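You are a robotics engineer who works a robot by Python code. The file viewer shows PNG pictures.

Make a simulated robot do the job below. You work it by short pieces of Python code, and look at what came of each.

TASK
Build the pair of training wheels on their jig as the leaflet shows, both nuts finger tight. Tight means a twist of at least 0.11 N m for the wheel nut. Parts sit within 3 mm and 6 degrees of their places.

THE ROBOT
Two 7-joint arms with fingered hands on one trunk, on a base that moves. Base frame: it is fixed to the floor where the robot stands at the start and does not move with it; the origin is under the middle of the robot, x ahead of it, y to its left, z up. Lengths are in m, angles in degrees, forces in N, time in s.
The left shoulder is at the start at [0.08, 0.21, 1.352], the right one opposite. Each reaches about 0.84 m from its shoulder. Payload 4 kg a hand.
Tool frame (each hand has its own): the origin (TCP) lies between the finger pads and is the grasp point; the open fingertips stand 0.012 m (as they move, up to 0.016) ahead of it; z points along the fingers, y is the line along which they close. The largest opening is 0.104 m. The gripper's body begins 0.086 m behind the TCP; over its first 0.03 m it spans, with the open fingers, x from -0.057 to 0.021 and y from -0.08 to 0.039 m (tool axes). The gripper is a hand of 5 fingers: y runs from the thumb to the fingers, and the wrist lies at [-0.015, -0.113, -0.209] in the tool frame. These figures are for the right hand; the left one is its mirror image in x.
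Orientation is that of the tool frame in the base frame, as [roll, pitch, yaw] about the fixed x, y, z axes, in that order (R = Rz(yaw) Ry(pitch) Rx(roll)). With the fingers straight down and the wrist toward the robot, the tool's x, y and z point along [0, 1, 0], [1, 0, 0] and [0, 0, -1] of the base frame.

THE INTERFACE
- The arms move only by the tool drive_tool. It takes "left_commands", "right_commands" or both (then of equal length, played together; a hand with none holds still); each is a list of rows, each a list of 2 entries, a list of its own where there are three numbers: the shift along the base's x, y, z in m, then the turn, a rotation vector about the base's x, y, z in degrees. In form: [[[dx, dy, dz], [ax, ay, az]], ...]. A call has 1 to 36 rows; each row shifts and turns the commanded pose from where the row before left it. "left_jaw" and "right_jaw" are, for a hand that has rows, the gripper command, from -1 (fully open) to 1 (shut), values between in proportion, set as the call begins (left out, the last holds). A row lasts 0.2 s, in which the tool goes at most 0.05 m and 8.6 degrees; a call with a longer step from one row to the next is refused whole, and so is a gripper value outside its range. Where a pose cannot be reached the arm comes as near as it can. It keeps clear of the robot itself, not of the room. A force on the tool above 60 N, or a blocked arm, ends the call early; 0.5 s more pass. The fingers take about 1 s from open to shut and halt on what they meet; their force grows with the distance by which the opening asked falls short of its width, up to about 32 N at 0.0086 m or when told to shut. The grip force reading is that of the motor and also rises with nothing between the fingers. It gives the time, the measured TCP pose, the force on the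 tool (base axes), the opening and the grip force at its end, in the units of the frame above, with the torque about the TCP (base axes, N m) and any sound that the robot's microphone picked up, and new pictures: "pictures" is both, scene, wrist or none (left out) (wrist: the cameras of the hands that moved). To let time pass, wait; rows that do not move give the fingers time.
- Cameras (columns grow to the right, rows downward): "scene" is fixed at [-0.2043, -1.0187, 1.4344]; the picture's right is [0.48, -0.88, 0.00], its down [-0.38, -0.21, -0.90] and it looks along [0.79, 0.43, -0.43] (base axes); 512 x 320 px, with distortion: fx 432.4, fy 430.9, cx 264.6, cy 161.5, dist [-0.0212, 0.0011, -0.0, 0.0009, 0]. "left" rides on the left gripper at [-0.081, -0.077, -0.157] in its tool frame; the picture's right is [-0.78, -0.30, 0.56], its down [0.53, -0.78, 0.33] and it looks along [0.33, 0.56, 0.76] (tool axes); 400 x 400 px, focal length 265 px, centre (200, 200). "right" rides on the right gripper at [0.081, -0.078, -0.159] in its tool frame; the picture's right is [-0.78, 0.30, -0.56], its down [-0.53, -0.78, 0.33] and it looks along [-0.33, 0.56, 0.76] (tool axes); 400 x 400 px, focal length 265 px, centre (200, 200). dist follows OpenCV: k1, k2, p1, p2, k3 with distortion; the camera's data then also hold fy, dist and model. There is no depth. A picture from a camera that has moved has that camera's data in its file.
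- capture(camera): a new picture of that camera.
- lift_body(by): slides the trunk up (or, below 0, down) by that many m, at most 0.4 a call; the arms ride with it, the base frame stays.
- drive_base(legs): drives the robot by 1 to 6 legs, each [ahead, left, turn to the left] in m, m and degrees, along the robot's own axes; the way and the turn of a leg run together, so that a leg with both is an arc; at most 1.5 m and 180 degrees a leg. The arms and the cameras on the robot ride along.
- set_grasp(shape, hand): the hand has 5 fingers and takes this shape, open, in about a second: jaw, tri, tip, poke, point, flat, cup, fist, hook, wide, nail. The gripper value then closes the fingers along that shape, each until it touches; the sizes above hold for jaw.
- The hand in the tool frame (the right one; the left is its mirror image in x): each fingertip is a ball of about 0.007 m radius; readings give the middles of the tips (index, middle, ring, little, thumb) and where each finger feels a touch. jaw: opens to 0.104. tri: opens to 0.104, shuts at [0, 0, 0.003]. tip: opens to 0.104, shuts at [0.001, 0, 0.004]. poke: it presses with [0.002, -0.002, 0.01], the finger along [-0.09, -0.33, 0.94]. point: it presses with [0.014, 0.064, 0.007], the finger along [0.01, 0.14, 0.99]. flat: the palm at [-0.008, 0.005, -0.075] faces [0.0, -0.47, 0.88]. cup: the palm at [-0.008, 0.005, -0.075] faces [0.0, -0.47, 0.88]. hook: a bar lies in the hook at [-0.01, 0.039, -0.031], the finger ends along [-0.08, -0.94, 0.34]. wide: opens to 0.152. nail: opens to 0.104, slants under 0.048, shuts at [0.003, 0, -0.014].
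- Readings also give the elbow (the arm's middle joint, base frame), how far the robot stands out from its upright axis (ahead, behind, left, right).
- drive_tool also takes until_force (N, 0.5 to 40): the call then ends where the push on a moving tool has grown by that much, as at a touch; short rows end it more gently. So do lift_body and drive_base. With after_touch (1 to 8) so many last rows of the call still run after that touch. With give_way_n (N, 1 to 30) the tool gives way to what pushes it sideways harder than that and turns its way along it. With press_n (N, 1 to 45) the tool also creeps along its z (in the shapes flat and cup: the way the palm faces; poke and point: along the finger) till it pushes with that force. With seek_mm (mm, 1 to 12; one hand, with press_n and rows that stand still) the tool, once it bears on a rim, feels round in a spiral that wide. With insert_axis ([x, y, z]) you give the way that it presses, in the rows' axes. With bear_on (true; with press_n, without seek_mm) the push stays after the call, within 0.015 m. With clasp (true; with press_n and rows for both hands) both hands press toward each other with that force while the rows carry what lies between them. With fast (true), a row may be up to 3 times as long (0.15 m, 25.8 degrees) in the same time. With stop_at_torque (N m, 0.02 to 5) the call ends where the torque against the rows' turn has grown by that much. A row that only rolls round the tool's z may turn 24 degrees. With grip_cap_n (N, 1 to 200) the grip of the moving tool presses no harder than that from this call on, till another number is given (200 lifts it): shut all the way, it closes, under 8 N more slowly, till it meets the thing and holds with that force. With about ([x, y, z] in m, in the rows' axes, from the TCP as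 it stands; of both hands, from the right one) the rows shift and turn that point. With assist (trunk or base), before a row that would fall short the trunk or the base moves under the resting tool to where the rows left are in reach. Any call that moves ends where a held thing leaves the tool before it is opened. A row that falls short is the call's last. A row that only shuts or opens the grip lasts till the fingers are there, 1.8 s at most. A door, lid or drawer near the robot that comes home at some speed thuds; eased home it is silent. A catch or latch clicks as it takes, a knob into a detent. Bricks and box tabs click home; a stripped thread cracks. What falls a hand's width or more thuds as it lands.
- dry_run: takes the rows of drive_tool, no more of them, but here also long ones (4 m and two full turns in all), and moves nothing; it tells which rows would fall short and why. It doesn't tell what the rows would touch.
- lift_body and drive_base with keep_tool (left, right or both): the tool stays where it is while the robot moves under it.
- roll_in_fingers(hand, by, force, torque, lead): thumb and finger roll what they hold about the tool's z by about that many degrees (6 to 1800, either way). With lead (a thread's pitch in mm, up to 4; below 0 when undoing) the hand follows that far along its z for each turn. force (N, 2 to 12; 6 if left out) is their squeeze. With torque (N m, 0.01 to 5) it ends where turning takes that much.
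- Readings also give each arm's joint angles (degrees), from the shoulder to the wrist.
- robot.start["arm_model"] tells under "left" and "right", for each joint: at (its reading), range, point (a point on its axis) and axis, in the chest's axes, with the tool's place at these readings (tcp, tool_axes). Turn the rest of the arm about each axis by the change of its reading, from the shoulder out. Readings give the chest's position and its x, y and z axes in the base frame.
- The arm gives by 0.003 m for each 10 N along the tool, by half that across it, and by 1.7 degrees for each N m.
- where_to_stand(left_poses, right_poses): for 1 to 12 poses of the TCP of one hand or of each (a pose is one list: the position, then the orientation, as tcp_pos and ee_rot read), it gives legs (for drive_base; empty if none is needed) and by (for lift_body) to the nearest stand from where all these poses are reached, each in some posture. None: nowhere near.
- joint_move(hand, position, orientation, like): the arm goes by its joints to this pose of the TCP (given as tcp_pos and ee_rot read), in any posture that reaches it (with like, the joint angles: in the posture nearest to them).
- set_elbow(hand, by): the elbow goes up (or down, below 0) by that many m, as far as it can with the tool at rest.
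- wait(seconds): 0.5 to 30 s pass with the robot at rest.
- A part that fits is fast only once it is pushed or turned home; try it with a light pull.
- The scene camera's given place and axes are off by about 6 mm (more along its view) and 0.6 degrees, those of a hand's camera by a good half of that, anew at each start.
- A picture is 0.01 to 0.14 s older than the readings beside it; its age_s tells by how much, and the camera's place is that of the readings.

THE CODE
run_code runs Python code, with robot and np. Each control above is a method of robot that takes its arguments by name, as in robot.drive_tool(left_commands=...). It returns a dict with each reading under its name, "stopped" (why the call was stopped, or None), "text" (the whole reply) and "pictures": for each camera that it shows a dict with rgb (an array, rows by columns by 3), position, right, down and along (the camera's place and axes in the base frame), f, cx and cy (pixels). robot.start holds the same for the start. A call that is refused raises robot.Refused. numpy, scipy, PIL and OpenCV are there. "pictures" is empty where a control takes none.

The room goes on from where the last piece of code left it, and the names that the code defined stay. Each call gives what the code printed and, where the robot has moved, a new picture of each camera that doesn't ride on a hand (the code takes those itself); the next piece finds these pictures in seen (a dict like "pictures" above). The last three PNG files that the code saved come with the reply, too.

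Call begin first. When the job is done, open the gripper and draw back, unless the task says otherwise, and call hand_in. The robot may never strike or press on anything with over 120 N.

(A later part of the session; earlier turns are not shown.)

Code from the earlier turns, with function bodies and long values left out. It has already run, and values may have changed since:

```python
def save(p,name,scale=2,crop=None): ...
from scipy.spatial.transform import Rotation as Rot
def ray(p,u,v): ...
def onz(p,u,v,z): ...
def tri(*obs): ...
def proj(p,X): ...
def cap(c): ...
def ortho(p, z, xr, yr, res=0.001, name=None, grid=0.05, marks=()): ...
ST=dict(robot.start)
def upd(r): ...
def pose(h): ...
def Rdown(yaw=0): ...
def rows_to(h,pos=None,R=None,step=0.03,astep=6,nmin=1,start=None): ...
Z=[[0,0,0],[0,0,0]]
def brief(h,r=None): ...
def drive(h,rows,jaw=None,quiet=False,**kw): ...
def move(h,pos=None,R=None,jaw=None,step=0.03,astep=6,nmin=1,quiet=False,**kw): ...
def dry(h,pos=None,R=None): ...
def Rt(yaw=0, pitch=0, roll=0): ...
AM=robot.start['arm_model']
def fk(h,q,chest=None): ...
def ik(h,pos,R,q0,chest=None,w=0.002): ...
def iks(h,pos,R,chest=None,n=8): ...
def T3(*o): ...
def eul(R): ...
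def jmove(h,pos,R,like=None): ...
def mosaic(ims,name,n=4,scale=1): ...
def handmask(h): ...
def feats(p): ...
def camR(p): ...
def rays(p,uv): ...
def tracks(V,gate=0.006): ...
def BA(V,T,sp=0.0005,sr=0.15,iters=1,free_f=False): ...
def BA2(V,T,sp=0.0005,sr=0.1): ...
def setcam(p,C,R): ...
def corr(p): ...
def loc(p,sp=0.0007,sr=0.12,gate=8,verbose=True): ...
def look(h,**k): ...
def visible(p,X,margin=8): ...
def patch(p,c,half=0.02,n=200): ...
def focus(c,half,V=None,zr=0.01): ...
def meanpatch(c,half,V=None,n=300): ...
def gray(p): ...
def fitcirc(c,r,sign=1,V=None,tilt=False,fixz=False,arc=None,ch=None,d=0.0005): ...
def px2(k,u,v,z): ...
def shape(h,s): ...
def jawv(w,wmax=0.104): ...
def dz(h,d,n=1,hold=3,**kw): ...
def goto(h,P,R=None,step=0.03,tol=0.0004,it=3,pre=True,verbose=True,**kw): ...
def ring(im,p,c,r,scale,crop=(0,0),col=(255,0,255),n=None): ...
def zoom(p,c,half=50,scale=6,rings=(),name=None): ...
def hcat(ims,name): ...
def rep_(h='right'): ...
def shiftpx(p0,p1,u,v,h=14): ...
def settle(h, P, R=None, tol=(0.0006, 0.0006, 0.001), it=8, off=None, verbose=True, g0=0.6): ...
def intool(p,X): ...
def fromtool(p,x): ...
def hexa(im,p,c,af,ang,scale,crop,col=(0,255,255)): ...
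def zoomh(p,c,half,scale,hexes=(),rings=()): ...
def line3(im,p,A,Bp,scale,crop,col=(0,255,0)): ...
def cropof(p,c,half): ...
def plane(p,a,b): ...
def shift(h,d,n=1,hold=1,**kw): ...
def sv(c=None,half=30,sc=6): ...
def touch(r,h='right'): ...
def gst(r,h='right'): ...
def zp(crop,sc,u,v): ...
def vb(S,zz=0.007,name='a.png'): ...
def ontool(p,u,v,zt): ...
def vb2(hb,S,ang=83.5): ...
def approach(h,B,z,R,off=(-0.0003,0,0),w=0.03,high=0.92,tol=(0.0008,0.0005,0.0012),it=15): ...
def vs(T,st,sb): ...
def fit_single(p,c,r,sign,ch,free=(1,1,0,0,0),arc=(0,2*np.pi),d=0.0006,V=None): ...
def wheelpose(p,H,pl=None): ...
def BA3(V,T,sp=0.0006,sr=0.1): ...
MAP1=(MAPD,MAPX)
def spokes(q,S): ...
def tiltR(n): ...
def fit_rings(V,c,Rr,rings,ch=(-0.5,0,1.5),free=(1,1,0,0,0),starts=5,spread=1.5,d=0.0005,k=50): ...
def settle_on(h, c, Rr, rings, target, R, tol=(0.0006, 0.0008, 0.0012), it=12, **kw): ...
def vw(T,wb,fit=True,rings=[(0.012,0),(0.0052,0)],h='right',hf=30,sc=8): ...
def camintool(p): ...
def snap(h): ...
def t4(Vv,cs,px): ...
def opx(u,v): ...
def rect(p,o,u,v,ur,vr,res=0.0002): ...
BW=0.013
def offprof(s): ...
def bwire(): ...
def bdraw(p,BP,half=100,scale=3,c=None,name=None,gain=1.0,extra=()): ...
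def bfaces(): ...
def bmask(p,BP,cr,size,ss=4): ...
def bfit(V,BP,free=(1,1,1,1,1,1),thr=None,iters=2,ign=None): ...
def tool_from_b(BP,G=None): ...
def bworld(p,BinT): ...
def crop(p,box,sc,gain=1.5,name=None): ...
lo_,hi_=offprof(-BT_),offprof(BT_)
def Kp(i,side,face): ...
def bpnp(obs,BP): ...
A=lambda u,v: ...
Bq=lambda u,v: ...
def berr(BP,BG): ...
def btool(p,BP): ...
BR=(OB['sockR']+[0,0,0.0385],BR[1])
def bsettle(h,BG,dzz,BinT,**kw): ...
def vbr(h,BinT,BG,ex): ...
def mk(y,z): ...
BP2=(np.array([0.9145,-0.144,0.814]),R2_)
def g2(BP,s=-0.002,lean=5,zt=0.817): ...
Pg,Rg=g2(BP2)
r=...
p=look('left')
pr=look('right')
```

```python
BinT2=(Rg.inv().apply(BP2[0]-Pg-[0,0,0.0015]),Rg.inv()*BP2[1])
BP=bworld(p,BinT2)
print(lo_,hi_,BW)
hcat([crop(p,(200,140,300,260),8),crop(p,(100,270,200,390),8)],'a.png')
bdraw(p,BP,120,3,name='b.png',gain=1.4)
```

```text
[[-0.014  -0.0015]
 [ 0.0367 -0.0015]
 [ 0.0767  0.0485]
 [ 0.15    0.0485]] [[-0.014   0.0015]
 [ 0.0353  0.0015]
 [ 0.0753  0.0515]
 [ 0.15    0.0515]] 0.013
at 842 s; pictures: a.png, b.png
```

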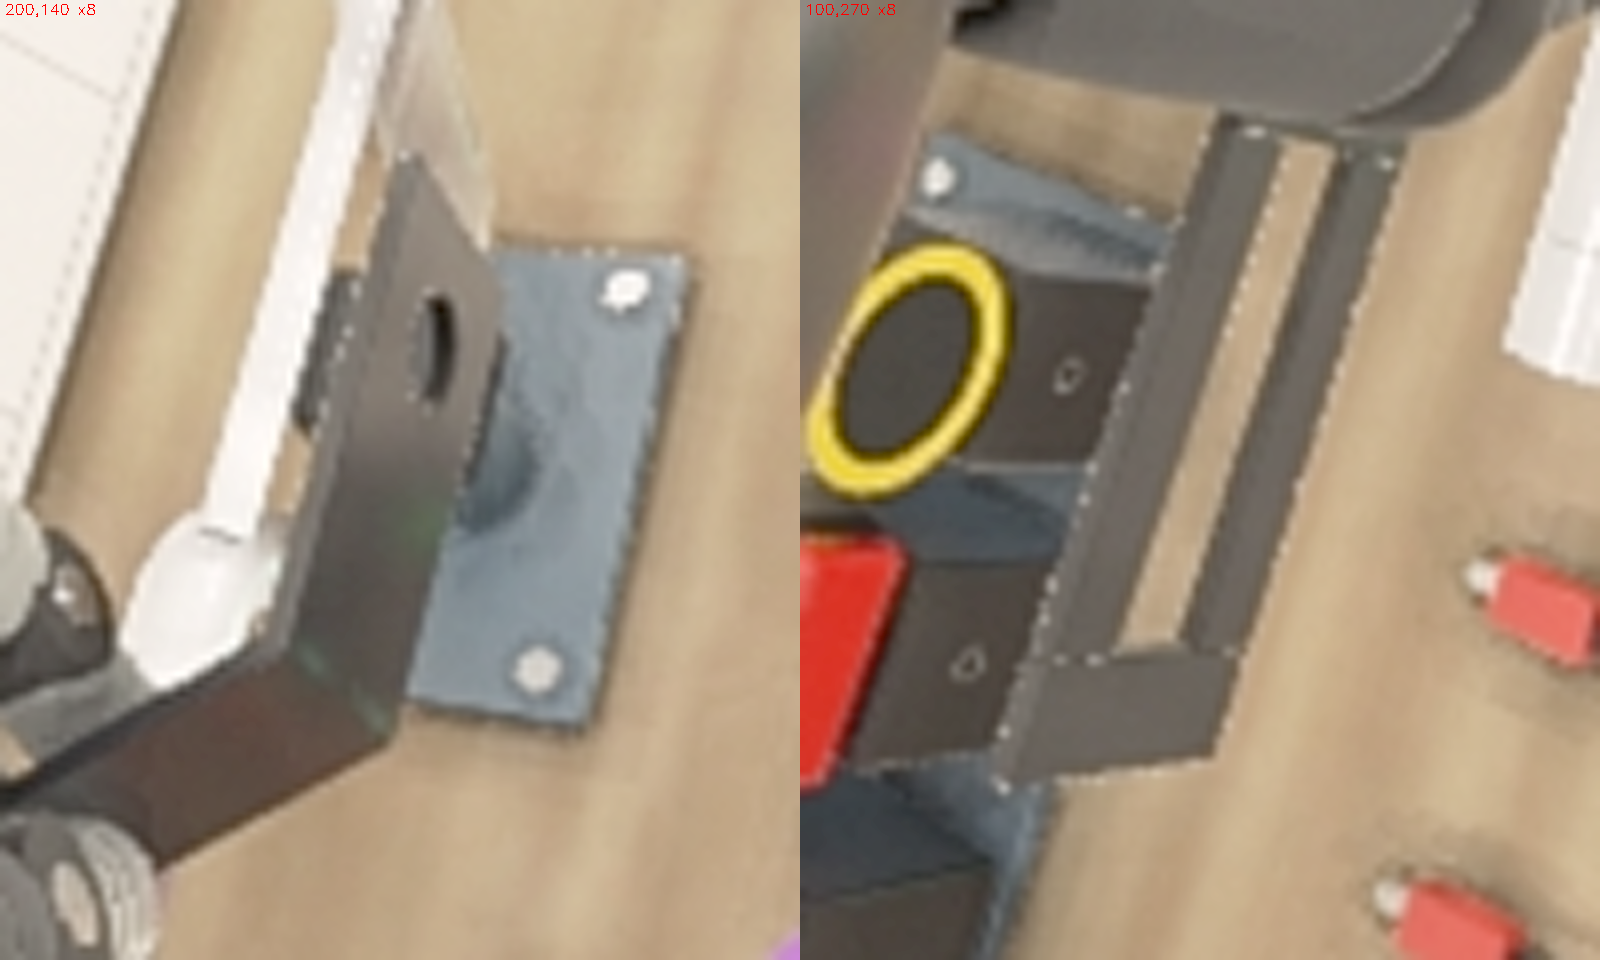

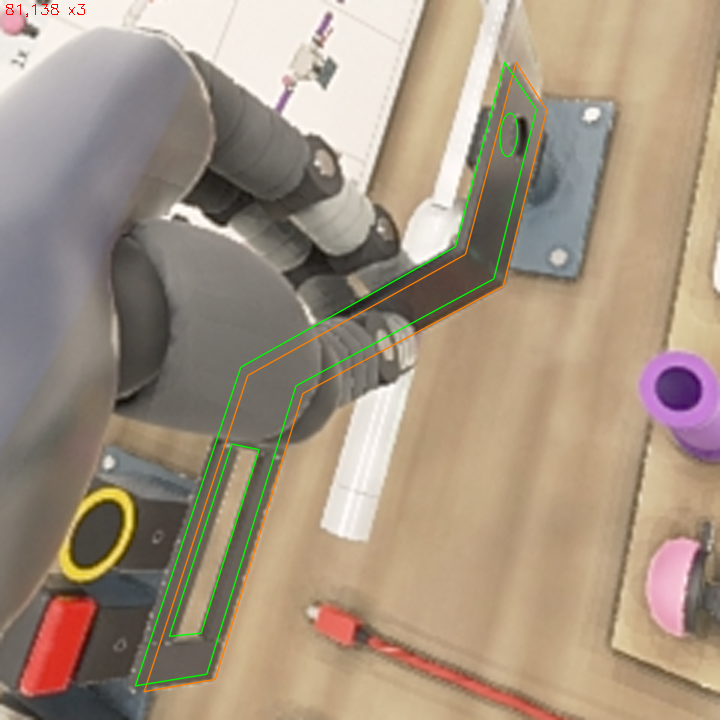

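```python
r=upd(robot.drive_base(legs=[[-0.012,-0.4735,0]]));print(r['stopped'],ST['robot x, y, heading']);brief('left',r)
MAPD,MAPX=MAP1
p=look('left');pr=look('right')
BP=bworld(p,BinT2)
hcat([bdraw(p,BP,200,2,gain=1.3),crop(pr,(0,0,400,400),2)],'a.png')
```

```text
None [0.2516, -0.6372, -4.3]
left t=844.7 pos [ 0.728  -0.497   1.1035] rot [180.0, 4.7, 32.8] F [-0.7, -0.5, -1.2] M [0.02, 0.0, 0.01] open 0.0000 grip 13.9
   > left_touch: [[-0.0087, -0.0005, 0.0028], [0.0079, 0.0013, 0.0036], -, -, [0.0, -0.0018, 0.003]]
loc left: 148/183 inl, shift mm [ 0.04 -0.08 -0.82] rot [ 0.09 -0.04  0.02]
loc right: 161/192 inl, shift mm [-0.07  0.3   0.35] rot [0.03 0.01 0.03]
at 845 s; pictures: scene, a.png
```

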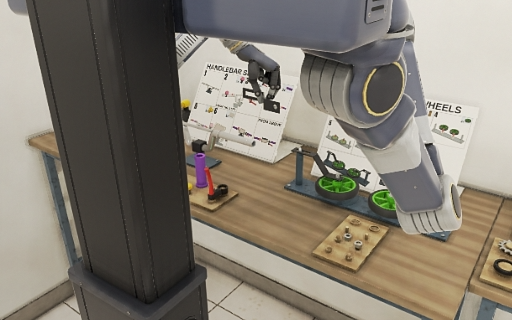

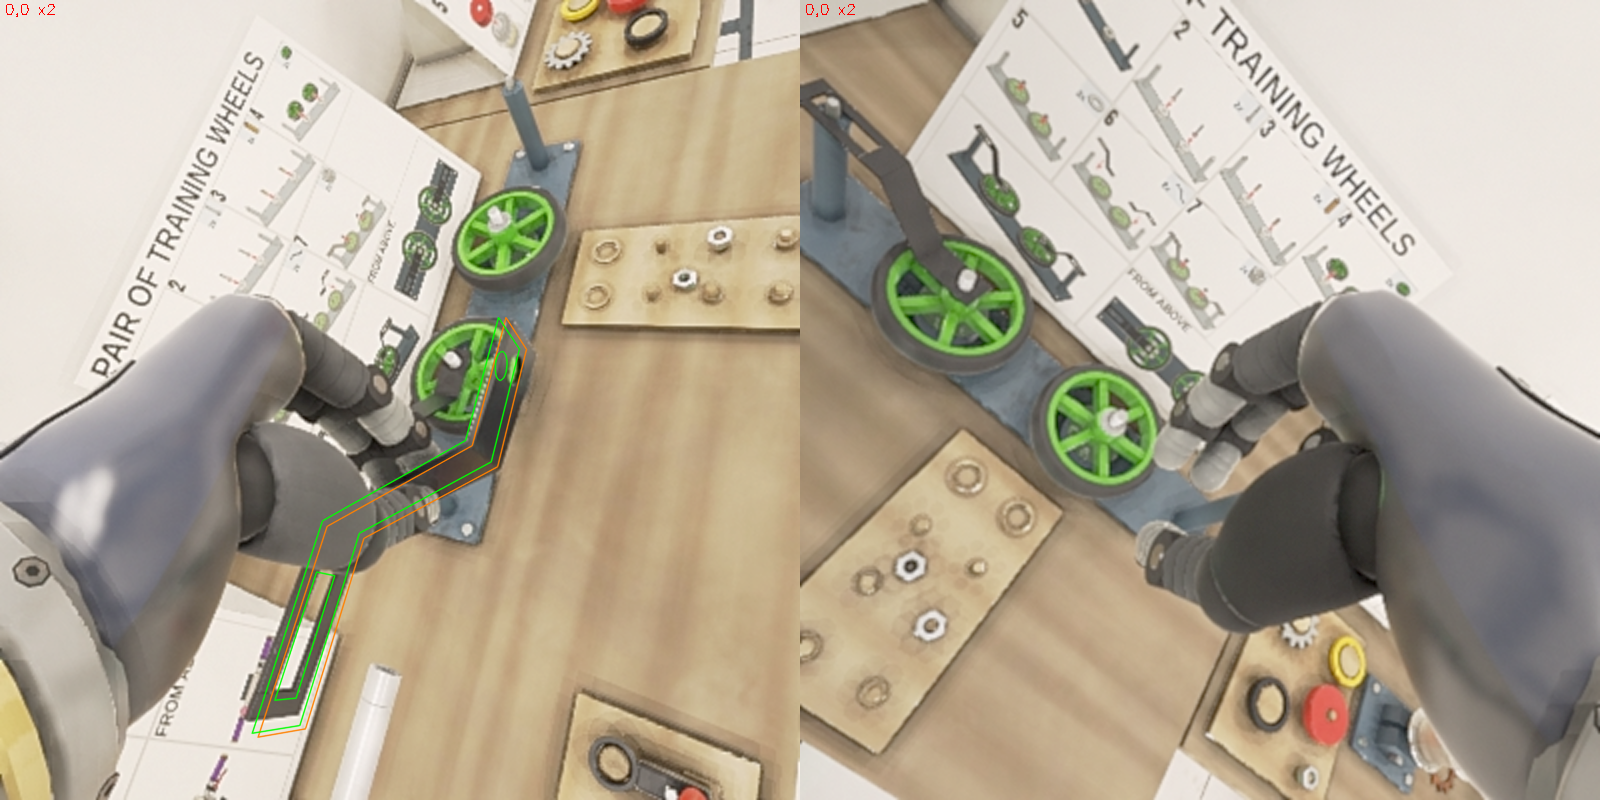

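```python
move('left',[0.69,-0.585,1.0],Rg,step=0.015);move('left',[0.69,-0.585,0.87],Rg,step=0.015)
p=look('left');pr=look('right');BP=bworld(p,BinT2)
hcat([crop(p,(200,140,300,260),8),crop(p,(100,270,200,390),8)],'a.png')
hcat([bdraw(p,BP,120,3,gain=1.4),bdraw(pr,BP,60,6,gain=1.4)],'b.png')
```

```text
left t=847.1 pos [ 0.6908 -0.5834  0.999 ] rot [179.9, 4.9, 32.2] F [-1.5, -0.2, -2.0] M [0.02, -0.02, 0.03] open 0.0000 grip 13.4
   > left_touch: [[-0.0087, -0.0003, 0.0032], [0.0084, 0.001, 0.0042], -, -, [-0.0002, -0.0019, 0.0028]]
   > left joints allow a turn about the tool's z of: [170.0, -80.0]
left t=849.3 pos [ 0.6887 -0.5848  0.8705] rot [-180.0, 5.2, 32.6] F [-0.6, -0.8, -1.7] M [0.0, 0.02, 0.04] open 0.0000 grip 13.9
   > left_touch: [[-0.0092, -0.0006, 0.0025], [0.0093, 0.0011, 0.0043], -, -, [-0.0004, -0.0022, 0.003]]
   > left joints allow a turn about the tool's z of: [160.0, -120.0]
loc left: 171/206 inl, shift mm [-0.2  -0.05 -0.69] rot [ 0.02  0.08 -0.03]
loc right: 159/183 inl, shift mm [-0.07 -0.51 -0.22] rot [ 0.04  0.03 -0.05]
at 849 s; pictures: scene, a.png, b.png
```

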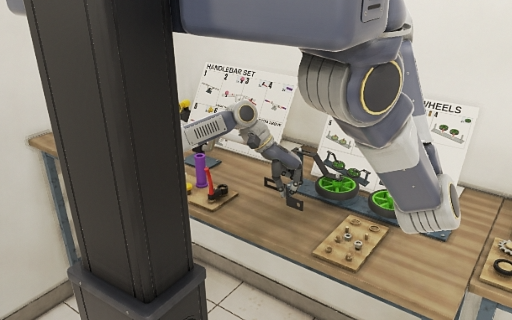

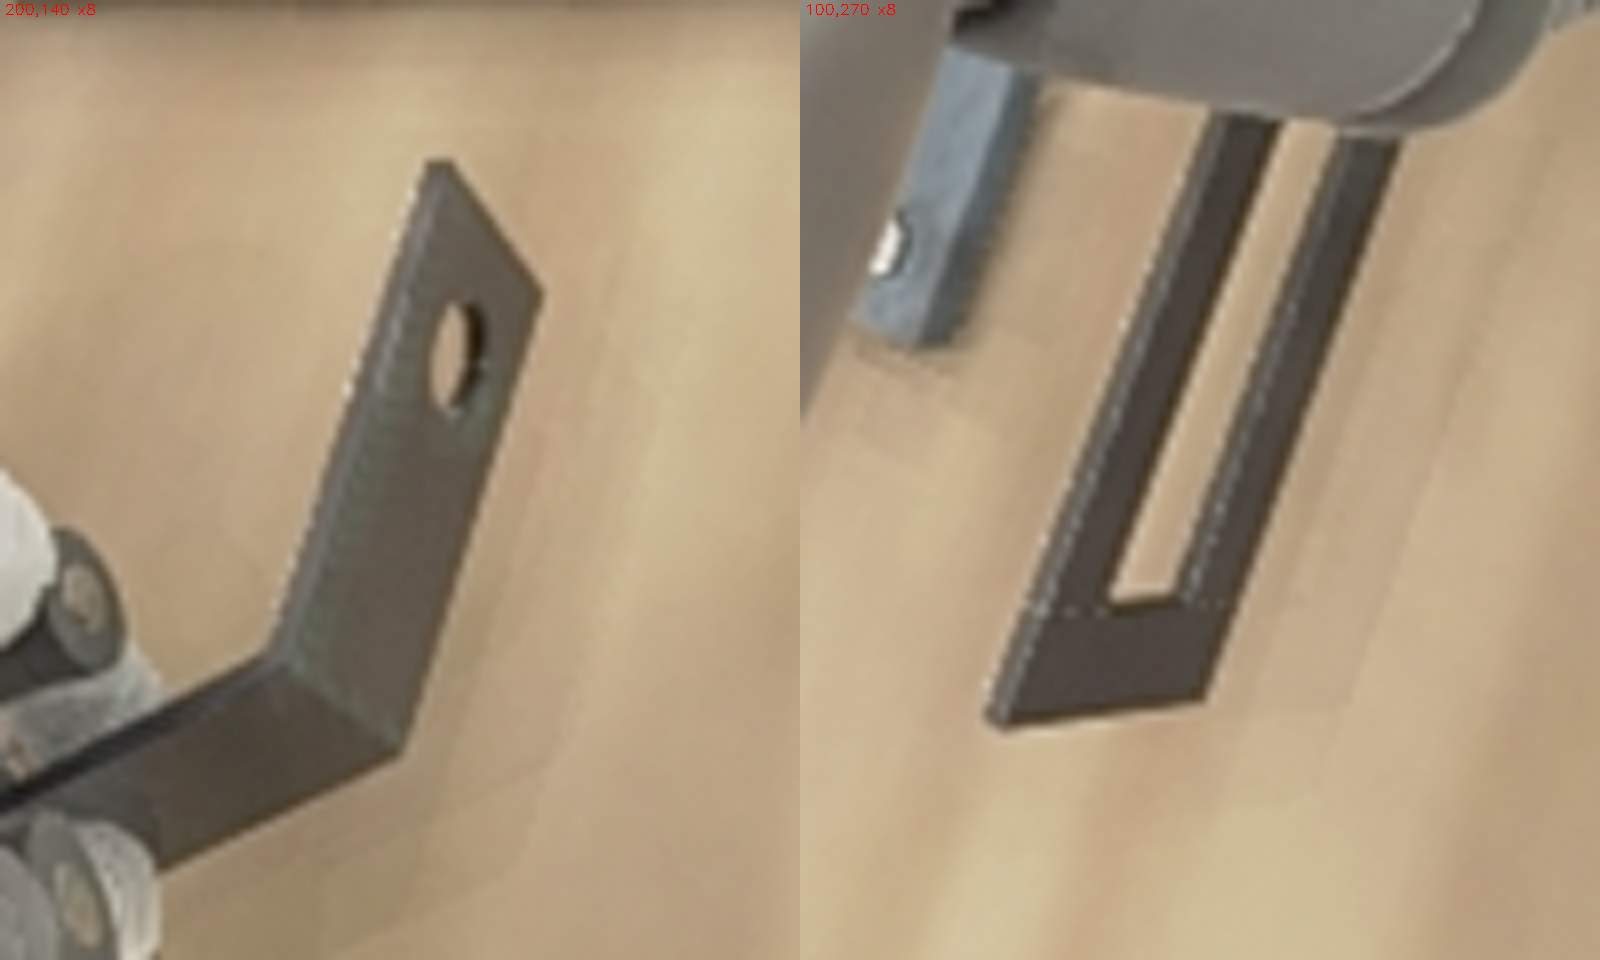

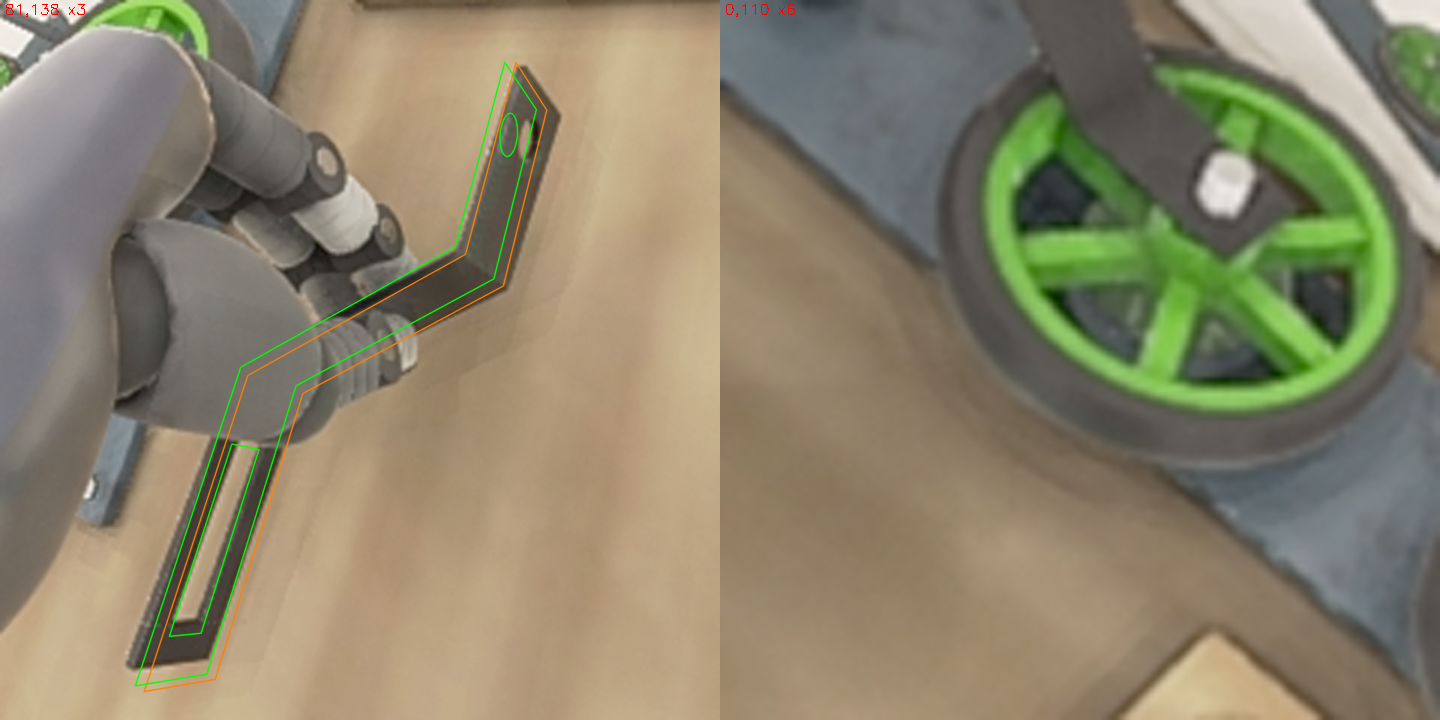

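```python
A=(200,140);Bq=(100,270)
obs=[(p,Kp(0,1,-1),zp(A,8,451,159)),(p,Kp(0,1,1),zp(A,8,428,160)),(p,Kp(0,-1,-1),zp(A,8,546,291)),(p,Kp(1,-1,-1),zp(A,8,402,754)),(p,Kp(1,1,1),zp(A,8,269,646)),
 (p,Kp(3,1,-1),zp(Bq,8,204,731)),(p,Kp(3,1,1),zp(Bq,8,184,716)),(p,Kp(3,-1,-1),zp(Bq,8,405,702))]
BP=bpnp(obs,BP);BinT2=btool(p,BP)
print('y_b',BP[1].apply([0,1,0]),'a',BP[1].apply([1,0,0]));print([np.round((BP[0]+BP[1].apply(Kp(i,-1,-1)))[2]-p['tcpc'][0][2],4) for i in range(4)])
bdraw(p,BP,120,3,gain=1.4,name='a.png');
```

```text
pnp [-2.78  0.9  -0.58  0.76  1.95 -3.05] res [[0.6, 0.0], [-0.2, -0.3], [-0.3, -0.3], [-0.0, 0.3], [-0.1, 0.1], [0.4, -0.2], [0.2, -0.4], [-0.6, 1.0]]
y_b [ 0.0379 -0.0128  0.9992] a [0.1596 0.9872 0.0066]
[np.float64(-0.0179), np.float64(-0.0176), np.float64(-0.0193), np.float64(-0.0188)]
at 849 s; pictures: a.png
```

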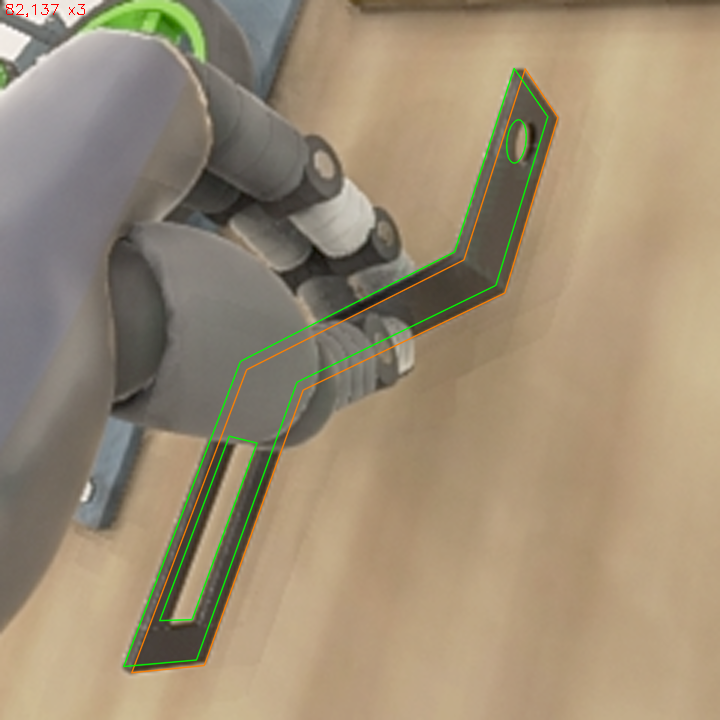

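```python
yb=BP[1].apply([0,1,0]);dR=Rot.from_rotvec(np.cross(yb,[0,0,1]))
Rl=dR*p['tcpc'][1]
r=move('left',[0.69,-0.585,0.829],Rl,step=0.01)
r=drive('left',[[[0,0,-0.001],[0,0,0]]]*13,until_force=2.5)
r=drive('left',[Z]*3);gst(r,'left')
p=look('left');BP=bworld(p,BinT2);print(BP[0],[np.round((BP[0]+BP[1].apply(Kp(i,-1,-1)))[2],4) for i in range(4)])
bdraw(p,BP,120,3,gain=1.4,name='a.png');
```

```text
left t=850.6 pos [ 0.6893 -0.5822  0.8273] rot [178.4, 3.8, 32.5] F [0.4, 0.9, -0.8] M [-0.02, -0.02, -0.02] open 0.0000 grip 13.8
   > left_touch: [[-0.009, 0.0008, 0.004], [0.0087, 0.0013, 0.0033], -, -, [-0.0006, -0.0021, 0.0021]]
   > left joints allow a turn about the tool's z of: [160.0, -140.0]
left t=853.8 pos [ 0.6911 -0.5835  0.8185] rot [178.4, 3.8, 32.5] F [-0.6, -1.3, -1.3] M [0.03, 0.01, 0.01] open 0.0000 grip 14.2 STOP: stopped in row 13 (left hand): the force on the tool changed by as much as was asked; the commanded pose now lies on the row's line, as far along as the tool got
   > left_touch: [[-0.0085, 0.0012, 0.0043], [0.009, 0.0009, 0.0037], -, -, [0.0, -0.0019, 0.003]]
   > left joints allow a turn about the tool's z of: [160.0, -130.0]
   > stopped in row 13 (left hand): the force on the tool changed by as much as was asked; the commanded pose now lies on the row's line, as far along as the tool got
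left t=854.5 pos [ 0.6911 -0.5835  0.8185] rot [178.4, 3.8, 32.5] F [0.1, -0.2, -0.7] M [0.0, -0.01, -0.01] open 0.0000 grip 14.1
   > left_mean force: [-0.1, -0.07, -0.88]
   > left_touch: [[-0.009, 0.001, 0.0043], [0.0087, 0.0004, 0.0047], -, -, [-0.0001, -0.0024, 0.0028]]
   > right_mean force: [-0.27, 0.26, -0.04]
   > left joints allow a turn about the tool's z of: [160.0, -130.0]
  t 854.5 open 0.0 grip 14.1 tips [-0.0089, 0.0052, 0.004] [0.0, -0.0076, 0.003] ['left_touch: [[-0.009, 0.001, 0.0043], [0.0087, 0.0004, 0.0047], -, -, [-0.0001, -0.0024, 0.0028]]'] ['left_mean force: [-0.1, -0.07, -0.88]']
loc left: 96/130 inl, shift mm [-0.22 -0.23 -0.35] rot [-0.01  0.08 -0.03]
[ 0.6588 -0.6357  0.8133] [np.float64(0.8002), np.float64(0.8004), np.float64(0.8003), np.float64(0.8005)]
at 855 s; pictures: scene, a.png
```

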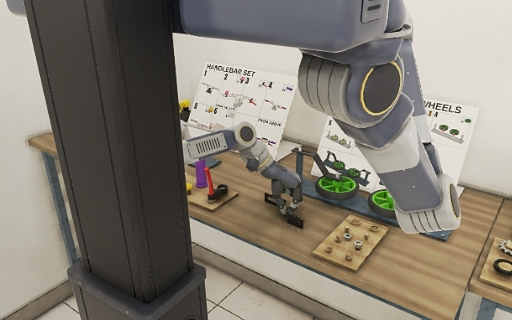

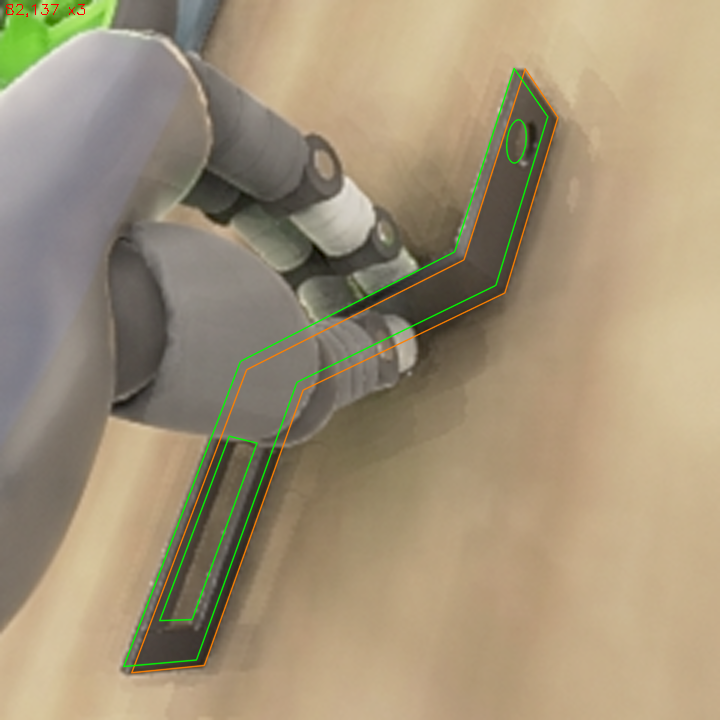

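```python
r=dz('left',-0.0005,1,hold=1,quiet=True)
r=drive('left',[Z]*4,jaw=jawv(0.02));gst(r,'left')
r=dz('left',0.05,6,hold=1)
Vs2=[look('left')]
move('left',[0.70,-0.53,0.93],Rt(-45,0));Vs2.append(look('left'))
move('left',[0.66,-0.40,1.05],Rt(-40,5));Vs2.append(look('left'))
hcat([bdraw(q,BP,100,3,gain=1.4) for q in Vs2],'a.png')
```

```text
left t=857.1 pos [ 0.6903 -0.5849  0.8179] rot [178.4, 3.8, 32.5] F [0.8, 0.0, -0.2] M [0.0, 0.01, 0.03] open 0.0179 grip 0.1
   > left_mean force: [-0.1, -0.07, 0.25]
   > right_mean force: [-0.07, -0.07, 0.16]
   > left joints allow a turn about the tool's z of: [160.0, -130.0]
  t 857.1 open 0.0179 grip 0.1 tips [-0.0095, 0.0168, 0.0036] [-0.0001, -0.0172, 0.004] [] ['left_mean force: [-0.1, -0.07, 0.25]']
left t=859.2 pos [ 0.6912 -0.5846  0.8663] rot [178.4, 3.8, 32.5] F [-0.7, 0.6, 0.8] M [0.02, 0.03, 0.03] open 0.0179 grip 0.1
   > left joints allow a turn about the tool's z of: [160.0, -140.0]
loc left: 170/206 inl, shift mm [-0.16 -0.09 -0.6 ] rot [ 0.07  0.06 -0.02]
left t=860.3 pos [ 0.7    -0.5297  0.9319] rot [179.7, 0.2, 38.1] F [-0.1, 0.2, -0.4] M [0.0, 0.01, 0.0] open 0.0179 grip 0.0
   > left joints allow a turn about the tool's z of: [180.0, -100.0]
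loc left: 227/263 inl, shift mm [-0.03  0.08  0.25] rot [ 0.02 -0.08 -0.05]
left t=862.0 pos [ 0.6587 -0.3995  1.0488] rot [175.0, -0.2, 43.7] F [0.4, -0.2, 0.3] M [-0.02, 0.01, -0.01] open 0.0179 grip 0.1
   > left joints allow a turn about the tool's z of: [180.0, -80.0]
loc left: 170/195 inl, shift mm [ 0.12 -0.43 -0.01] rot [-0.03  0.01  0.01]
at 862 s; pictures: scene, a.png
```

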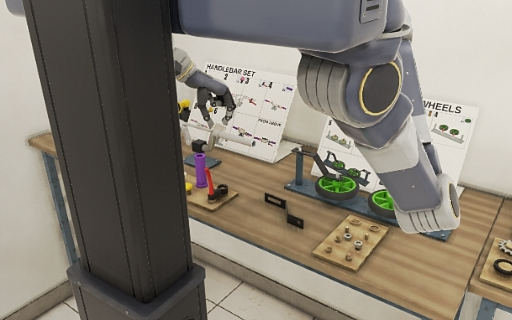

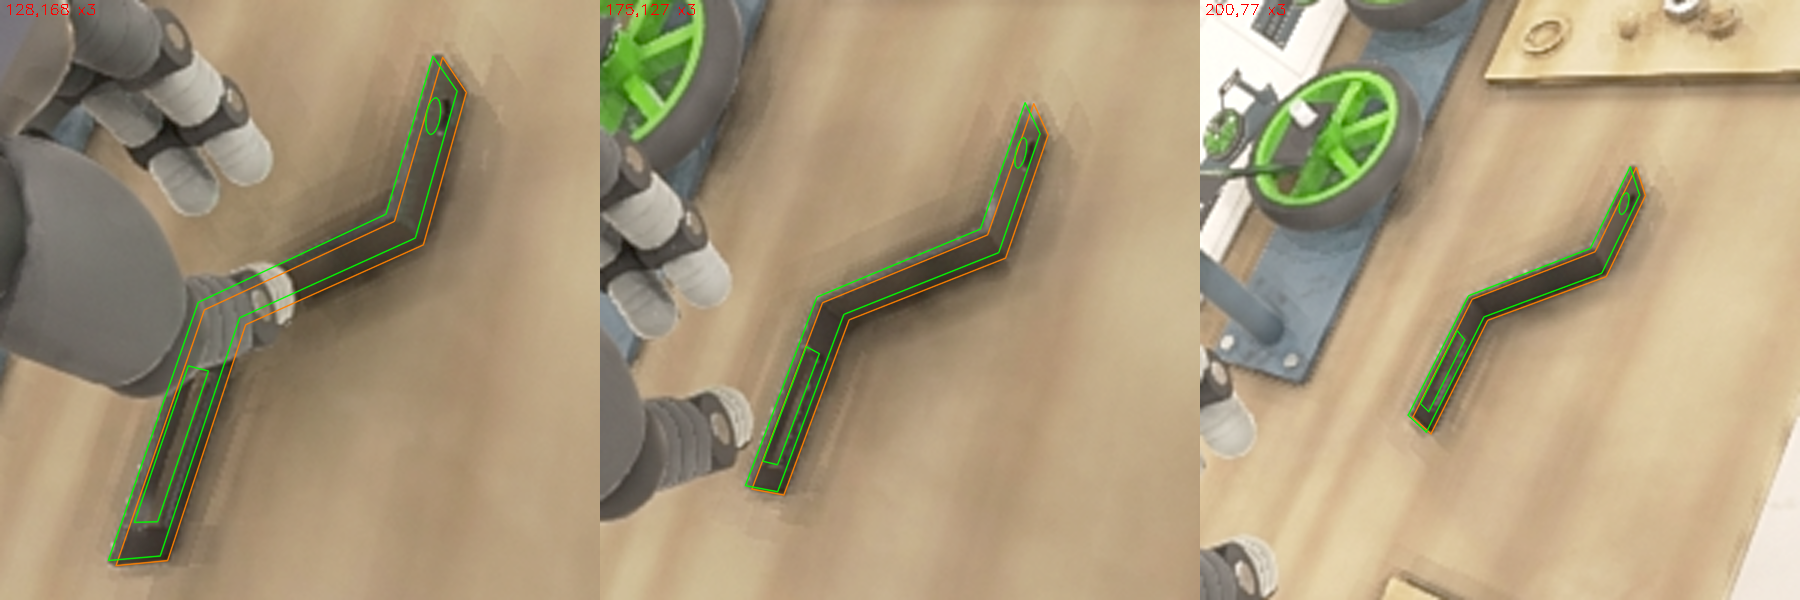

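```python
BT0=(np.r_[BP[0][:2],0.814],Rot.from_matrix(np.c_[(lambda a:a/np.linalg.norm(a))(np.r_[BP[1].apply([1,0,0])[:2],0]),[0,0,1],np.cross((lambda a:a/np.linalg.norm(a))(np.r_[BP[1].apply([1,0,0])[:2],0]),[0,0,1])]))
print(AM['left']['range'],AM['right']['range'])
GA=(np.array([0.110,0.0035,0.05]),mk([0,0,1],[0,-1,0]))
GB=(np.array([0.057,-0.0035,0.02625]),mk([0.781,0,-0.625],[0,1,0]))
PA,RA=tool_from_b(BT0,GA);print(PA,eul(RA));iks('right',PA,RA)
def HO(th,c=(0.68,-0.67,1.04),yaw=-4.3):
    t=np.radians(th);a=np.array([np.cos(t),0,np.sin(t)]);n=np.array([np.sin(t),0,-np.cos(t)])
    R=Rot.from_euler('z',yaw,degrees=True)*Rot.from_matrix(np.c_[a,np.cross(n,a),n]);return np.array(c)-R.apply(GB[0]),R
for th in (0,20,40,70):
    print('th',th);Bh=HO(th,(0.66,-0.67,1.04));print('A');iks('right',*tool_from_b(Bh,GA),n=5);print('B');iks('left',*tool_from_b(Bh,GB),n=5)
print('final');Pf,Rf=tool_from_b(BR,GB);print(Pf,Rf.as_matrix());iks('left',Pf,Rf)
```

```text
[[-107.0, 107.0], [-66.0, 124.0], [-147.0, 147.0], [2.0, 147.0], [-164.0, 164.0], [-115.0, 115.0], [-172.0, 172.0]] [[-107.0, 107.0], [-66.0, 124.0], [-147.0, 147.0], [2.0, 147.0], [-164.0, 164.0], [-115.0, 115.0], [-172.0, 172.0]]
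[ 0.7257 -0.535   0.8175] [-179.99999999999997, 0.0, 80.83839248717531]
[-45.  31. -11.  56. -28. -69.  66.] elbow [ 0.418 -0.762  1.026]
[  96.  -48. -102.   56.  -75.  -46.   45.] elbow [ 0.3337 -0.6287  1.0894]
[-63.  32.  23.  56. -42. -63.  58.] elbow [ 0.3792 -0.7229  1.0289]
[-35.  33. -31.  56. -19. -71.  72.] elbow [ 0.4454 -0.7824  1.0325]
th 0
A
[ 45.  37. -65.  87.  82. -80. 114.] elbow [ 0.4111 -0.9917  1.049 ]
[ 51.  53. -87.  87. -80.  64. -66.] elbow [ 0.4321 -1.055   1.1118]
[ 39.  31. -54.  87.  76. -86. 113.] elbow [ 0.4068 -0.9607  1.0318]
B
[ 41.  -6. -38.  84. 115. -70. -55.] elbow [ 0.2987 -0.4491  0.9969]
[  71.   37. -121.   84.   11.   49.   81.] elbow [ 0.4054 -0.2479  1.0613]
[-46.  -6.  39.  84. -53.  62. 120.] elbow [ 0.3037 -0.4     0.997 ]
th 20
A
[ 48.  29. -62.  96.  72. -75. 101.] elbow [ 0.3812 -0.967   1.0266]
[ 56.  44. -83.  96. -95.  59. -76.] elbow [ 0.3972 -1.0396  1.0784]
[ 53.  35. -72.  96.  77. -68. 103.] elbow [ 0.3862 -0.9998  1.0452]
[ 40.  24. -49.  96.  67. -81.  98.] elbow [ 0.379  -0.9355  1.0142]
B
[-33.   2.  33.  73. 124. -80. -77.] elbow [ 0.3353 -0.4362  0.9929]
[ 40.   3. -44.  73. -51.  78. 101.] elbow [ 0.3371 -0.4183  0.993 ]
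th 40
A
[ 50.  18. -57. 102.  64. -70.  82.] elbow [ 0.3463 -0.9245  1.0052]
[ 41.  15. -46. 102.  62. -74.  80.] elbow [ 0.3462 -0.9036  1.0005]
B
[  8.  10. -12.  63. 130. -91. -96.] elbow [ 0.3778 -0.4236  0.9945]
[ 49.  22. -77.  63. -24.  82.  71.] elbow [ 0.4065 -0.3406  1.0127]
[-11.  10.  12.  63. 124. -94. -94.] elbow [ 0.376  -0.4425  0.9946]
th 70
A
[ 23.   1. -21. 108.  67. -64.  44.] elbow [ 0.2958 -0.8478  0.9938]
B
[  12.   22.  -21.   52.  130. -106. -123.] elbow [ 0.4392 -0.4103  1.0085]
[ 35.  37. -82.  52. -13.  96.  40.] elbow [ 0.4879 -0.3216  1.0518]
final
[ 0.8164 -0.8848  0.8911] [[-0.0707 -0.0884  0.9936]
 [-0.6208 -0.7758 -0.1132]
 [ 0.7808 -0.6248 -0.    ]]
[-30.  38. -45.  41. -49. -26. -37.] elbow [ 0.4975 -0.5173  1.0497]
[-34.  36. -34.  41. -52. -23. -42.] elbow [ 0.4813 -0.5232  1.0424]
[-63.  37.  39.  41. 110.   7. 106.] elbow [ 0.3968 -0.5909  1.0452]
at 862 s; pictures: none, as the robot has not moved
```

```python
move('left',[0.64,-0.27,1.08],Rt(-45,10))
move('right',[0.71,-0.62,1.0],RA,jaw=jawv(0.02));move('right',PA+[0,0,0.08],RA)
p=settle('right',PA+[0,0,0.035],RA,tol=(0.0008,0.0012,0.001));pl=look('left')
print(ST['right_joint angles'],ST['right_elbow'])
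hcat([bdraw(p,BT0,120,3,gain=1.4),bdraw(pl,BT0,60,6,gain=1.4)],'a.png')
```

```text
left t=863.9 pos [ 0.6395 -0.27    1.0779] rot [170.2, 0.1, 38.8] F [0.0, 0.3, 0.7] M [0.02, 0.02, 0.04] open 0.0179 grip 0.0
   > left joints allow a turn about the tool's z of: [140.0, -110.0]
right t=866.1 pos [ 0.7099 -0.6199  0.9984] rot [179.8, 0.0, 81.0] F [1.0, -0.3, -0.5] M [0.01, -0.03, 0.01] open 0.0202 grip 0.0
   > right joints allow a turn about the tool's z of: [20.0, -230.0]
right t=867.6 pos [ 0.7266 -0.5357  0.8974] rot [-179.7, 0.0, 81.0] F [-0.4, -0.6, 1.1] M [0.03, -0.03, 0.03] open 0.0202 grip 0.1
   > right joints allow a turn about the tool's z of: [70.0, -150.0]
settle right [ 0.7253 -0.5347  0.853 ] [-0.1 -0.3 -0.3] loc [[-1.4, -0.0, -44.9], [0.4, -0.3, -0.5]]
loc left: 109/130 inl, shift mm [-0.02 -0.27  0.25] rot [-0.02 -0.05 -0.07]
[-23.2, 38.4, -52.2, 62.7, -6.2, -78.5, 76.6] [0.484, -0.807, 1.0516]
at 869 s; pictures: scene, a.png
```

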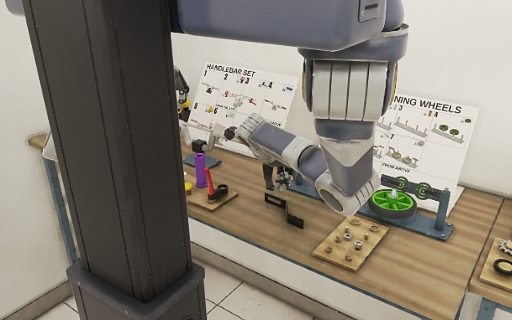

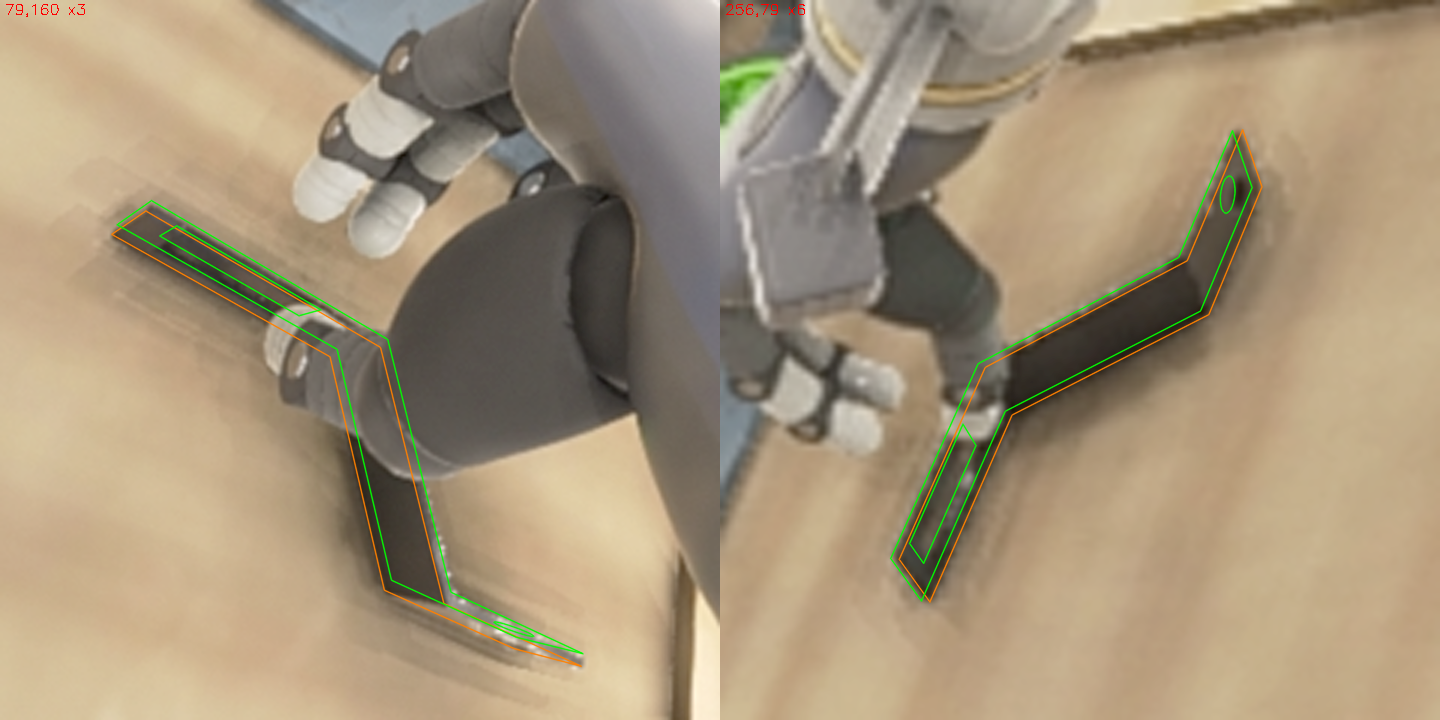

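```python
r=drive('right',[[[0,0,-0.005],[0,0,0]]]*6+[Z],until_force=4)
if not r['stopped']:
    p=settle('right',PA+[0,0,-0.0004],RA,tol=(0.0008,0.0012,0.0006))
    r=drive('right',[Z]*3,jaw=1,grip_cap_n=7);gst(r)
    r=drive('right',[Z]*3,jaw=1,grip_cap_n=14);gst(r);print(ST['right_fingertips'])
p=look('right');pl=look('left')
hcat([bdraw(p,BT0,120,3,gain=1.4),bdraw(pl,BT0,60,6,gain=1.4)],'a.png')
```

```text
right t=871.0 pos [ 0.7243 -0.5355  0.8229] rot [-179.7, -0.1, 81.0] F [0.5, 0.1, -0.6] M [0.0, -0.03, 0.02] open 0.0202 grip 0.1
   > right joints allow a turn about the tool's z of: [50.0, -130.0]
settle right [ 0.7251 -0.5354  0.8166] [-0.1 -0.2 -0.2] loc [[1.0, 0.6, -5.9], [0.6, 0.4, 0.5]]
right t=873.5 pos [ 0.7272 -0.5346  0.8165] rot [-179.8, 0.1, 80.7] F [-0.3, -1.6, 1.3] M [-0.03, -0.03, 0.03] open 0.0003 grip 6.5
   > left_mean force: [-0.05, -0.15, -0.09]
   > right_mean force: [-0.06, -0.17, 0.67]
   > right_touch: [[0.0071, 0.0007, 0.0033], [-0.0077, 0.0006, 0.0081], -, -, [0.0001, -0.0012, 0.0015]]
   > right joints allow a turn about the tool's z of: [50.0, -130.0]
  t 873.5 open 0.0003 grip 6.5 tips [0.0078, 0.005, 0.0031] [-0.0003, -0.0059, 0.0038] ['right_touch: [[0.0071, 0.0007, 0.0033], [-0.0077, 0.0006, 0.0081], -, -, [0.0001, -0.0012, 0.0015]]'] ['right_mean force: [-0.06, -0.17, 0.67]']
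right t=874.4 pos [ 0.7273 -0.5345  0.8165] rot [-179.8, 0.1, 80.6] F [0.3, -0.2, 1.8] M [-0.06, -0.04, 0.04] open 0.0003 grip 14.3
   > left_mean force: [0.1, 0.08, 0.01]
   > right_mean force: [0.44, -0.71, 1.88]
   > right_touch: [[0.0061, 0.0003, -0.0001], [-0.0065, 0.0014, 0.006], -, -, [-0.0001, -0.0009, 0.0011]]
   > right joints allow a turn about the tool's z of: [50.0, -130.0]
  t 874.4 open 0.0003 grip 14.3 tips [0.0084, 0.0045, 0.0034] [-0.0001, -0.0049, 0.0019] ['right_touch: [[0.0061, 0.0003, -0.0001], [-0.0065, 0.0014, 0.006], -, -, [-0.0001, -0.0009, 0.0011]]'] ['right_mean force: [0.44, -0.71, 1.88]']
[[0.0084, 0.0045, 0.0034], [-0.0081, 0.0033, 0.0027], [-0.0246, -0.0049, -0.0646], [-0.0374, -0.0052, -0.0699], [-0.0001, -0.0049, 0.0019]]
loc right: 15/24 inl, shift mm [-0.49  0.04 -0.3 ] rot [ 0.03  0.06 -0.09]
loc left: 108/130 inl, shift mm [ 0.03 -0.33  0.23] rot [-0.01 -0.06 -0.08]
at 874 s; pictures: scene, a.png
```

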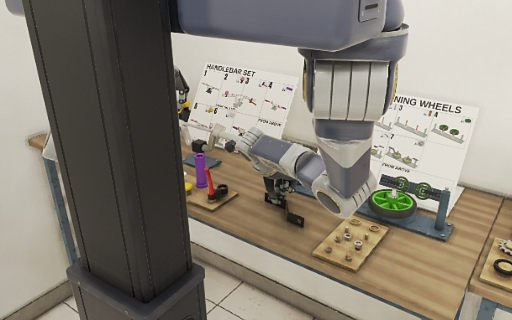

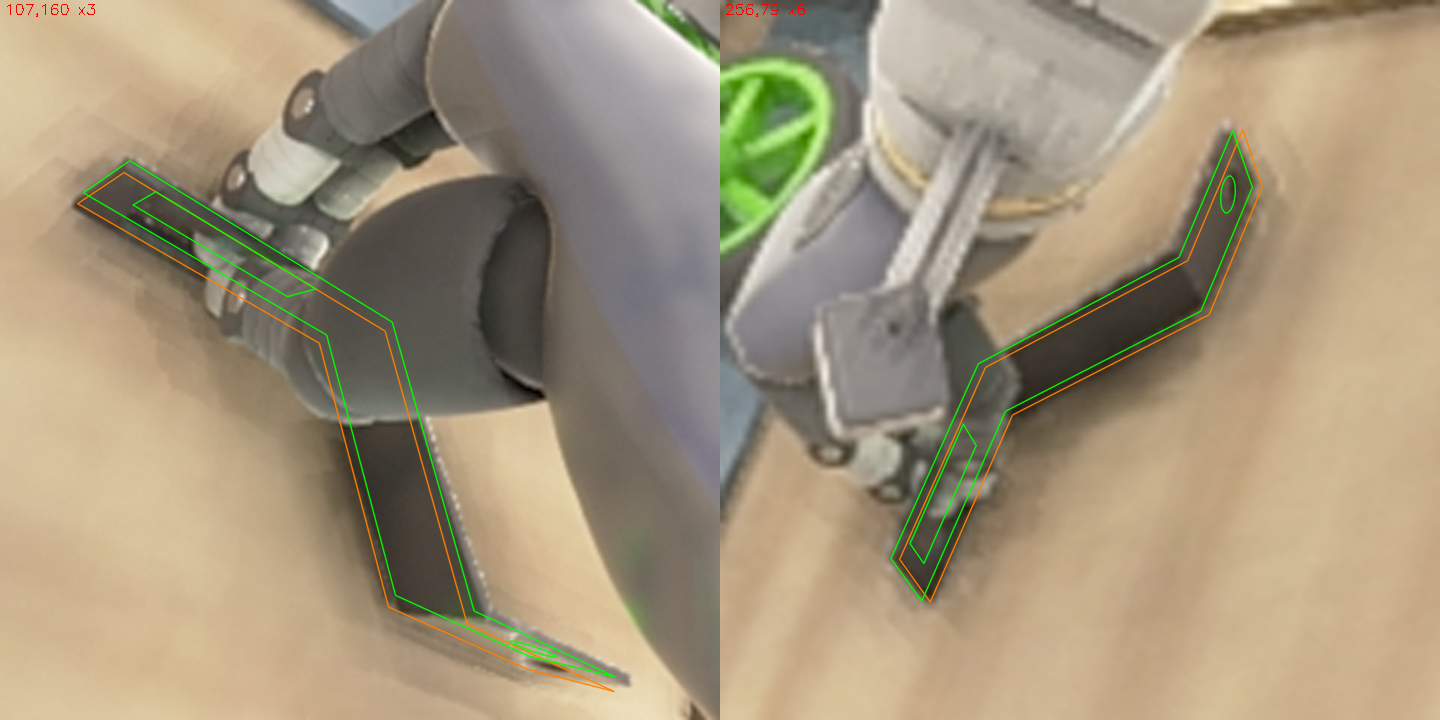

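```python
r=dz('right',0.03,8,hold=5);gst(r)
p=look('right');pl=look('left')
BinA=(GA[1].inv().apply(-GA[0]),GA[1].inv());BP=bworld(p,BinA)
hcat([bdraw(p,BP,120,3,gain=1.4),bdraw(pl,BP,60,6,gain=1.4)],'a.png')
```

```text
right t=877.1 pos [ 0.7266 -0.5347  0.845 ] rot [-180.0, 0.0, 80.6] F [-1.4, 0.5, -1.1] M [0.05, -0.02, 0.03] open 0.0003 grip 14.4
   > left_mean force: [-0.12, 0.07, -0.15]
   > right_mean force: [-0.07, -0.14, -1.11]
   > right_touch: [[0.0068, 0.0018, 0.002], [-0.0097, 0.0025, 0.0045], -, -, [-0.0013, -0.0015, 0.0002]]
   > right joints allow a turn about the tool's z of: [60.0, -140.0]
  t 877.1 open 0.0003 grip 14.4 tips [0.0074, 0.004, 0.0026] [-0.0011, -0.0034, 0.0023] ['right_touch: [[0.0068, 0.0018, 0.002], [-0.0097, 0.0025, 0.0045], -, -, [-0.0013, -0.0015, 0.0002]]'] ['right_mean force: [-0.07, -0.14, -1.11]']
loc right: 38/62 inl, shift mm [-0.01  0.22  0.15] rot [ 0.03 -0.06  0.04]
loc left: 109/126 inl, shift mm [-0.   -0.3   0.21] rot [-0.   -0.07 -0.08]
at 877 s; pictures: scene, a.png
```

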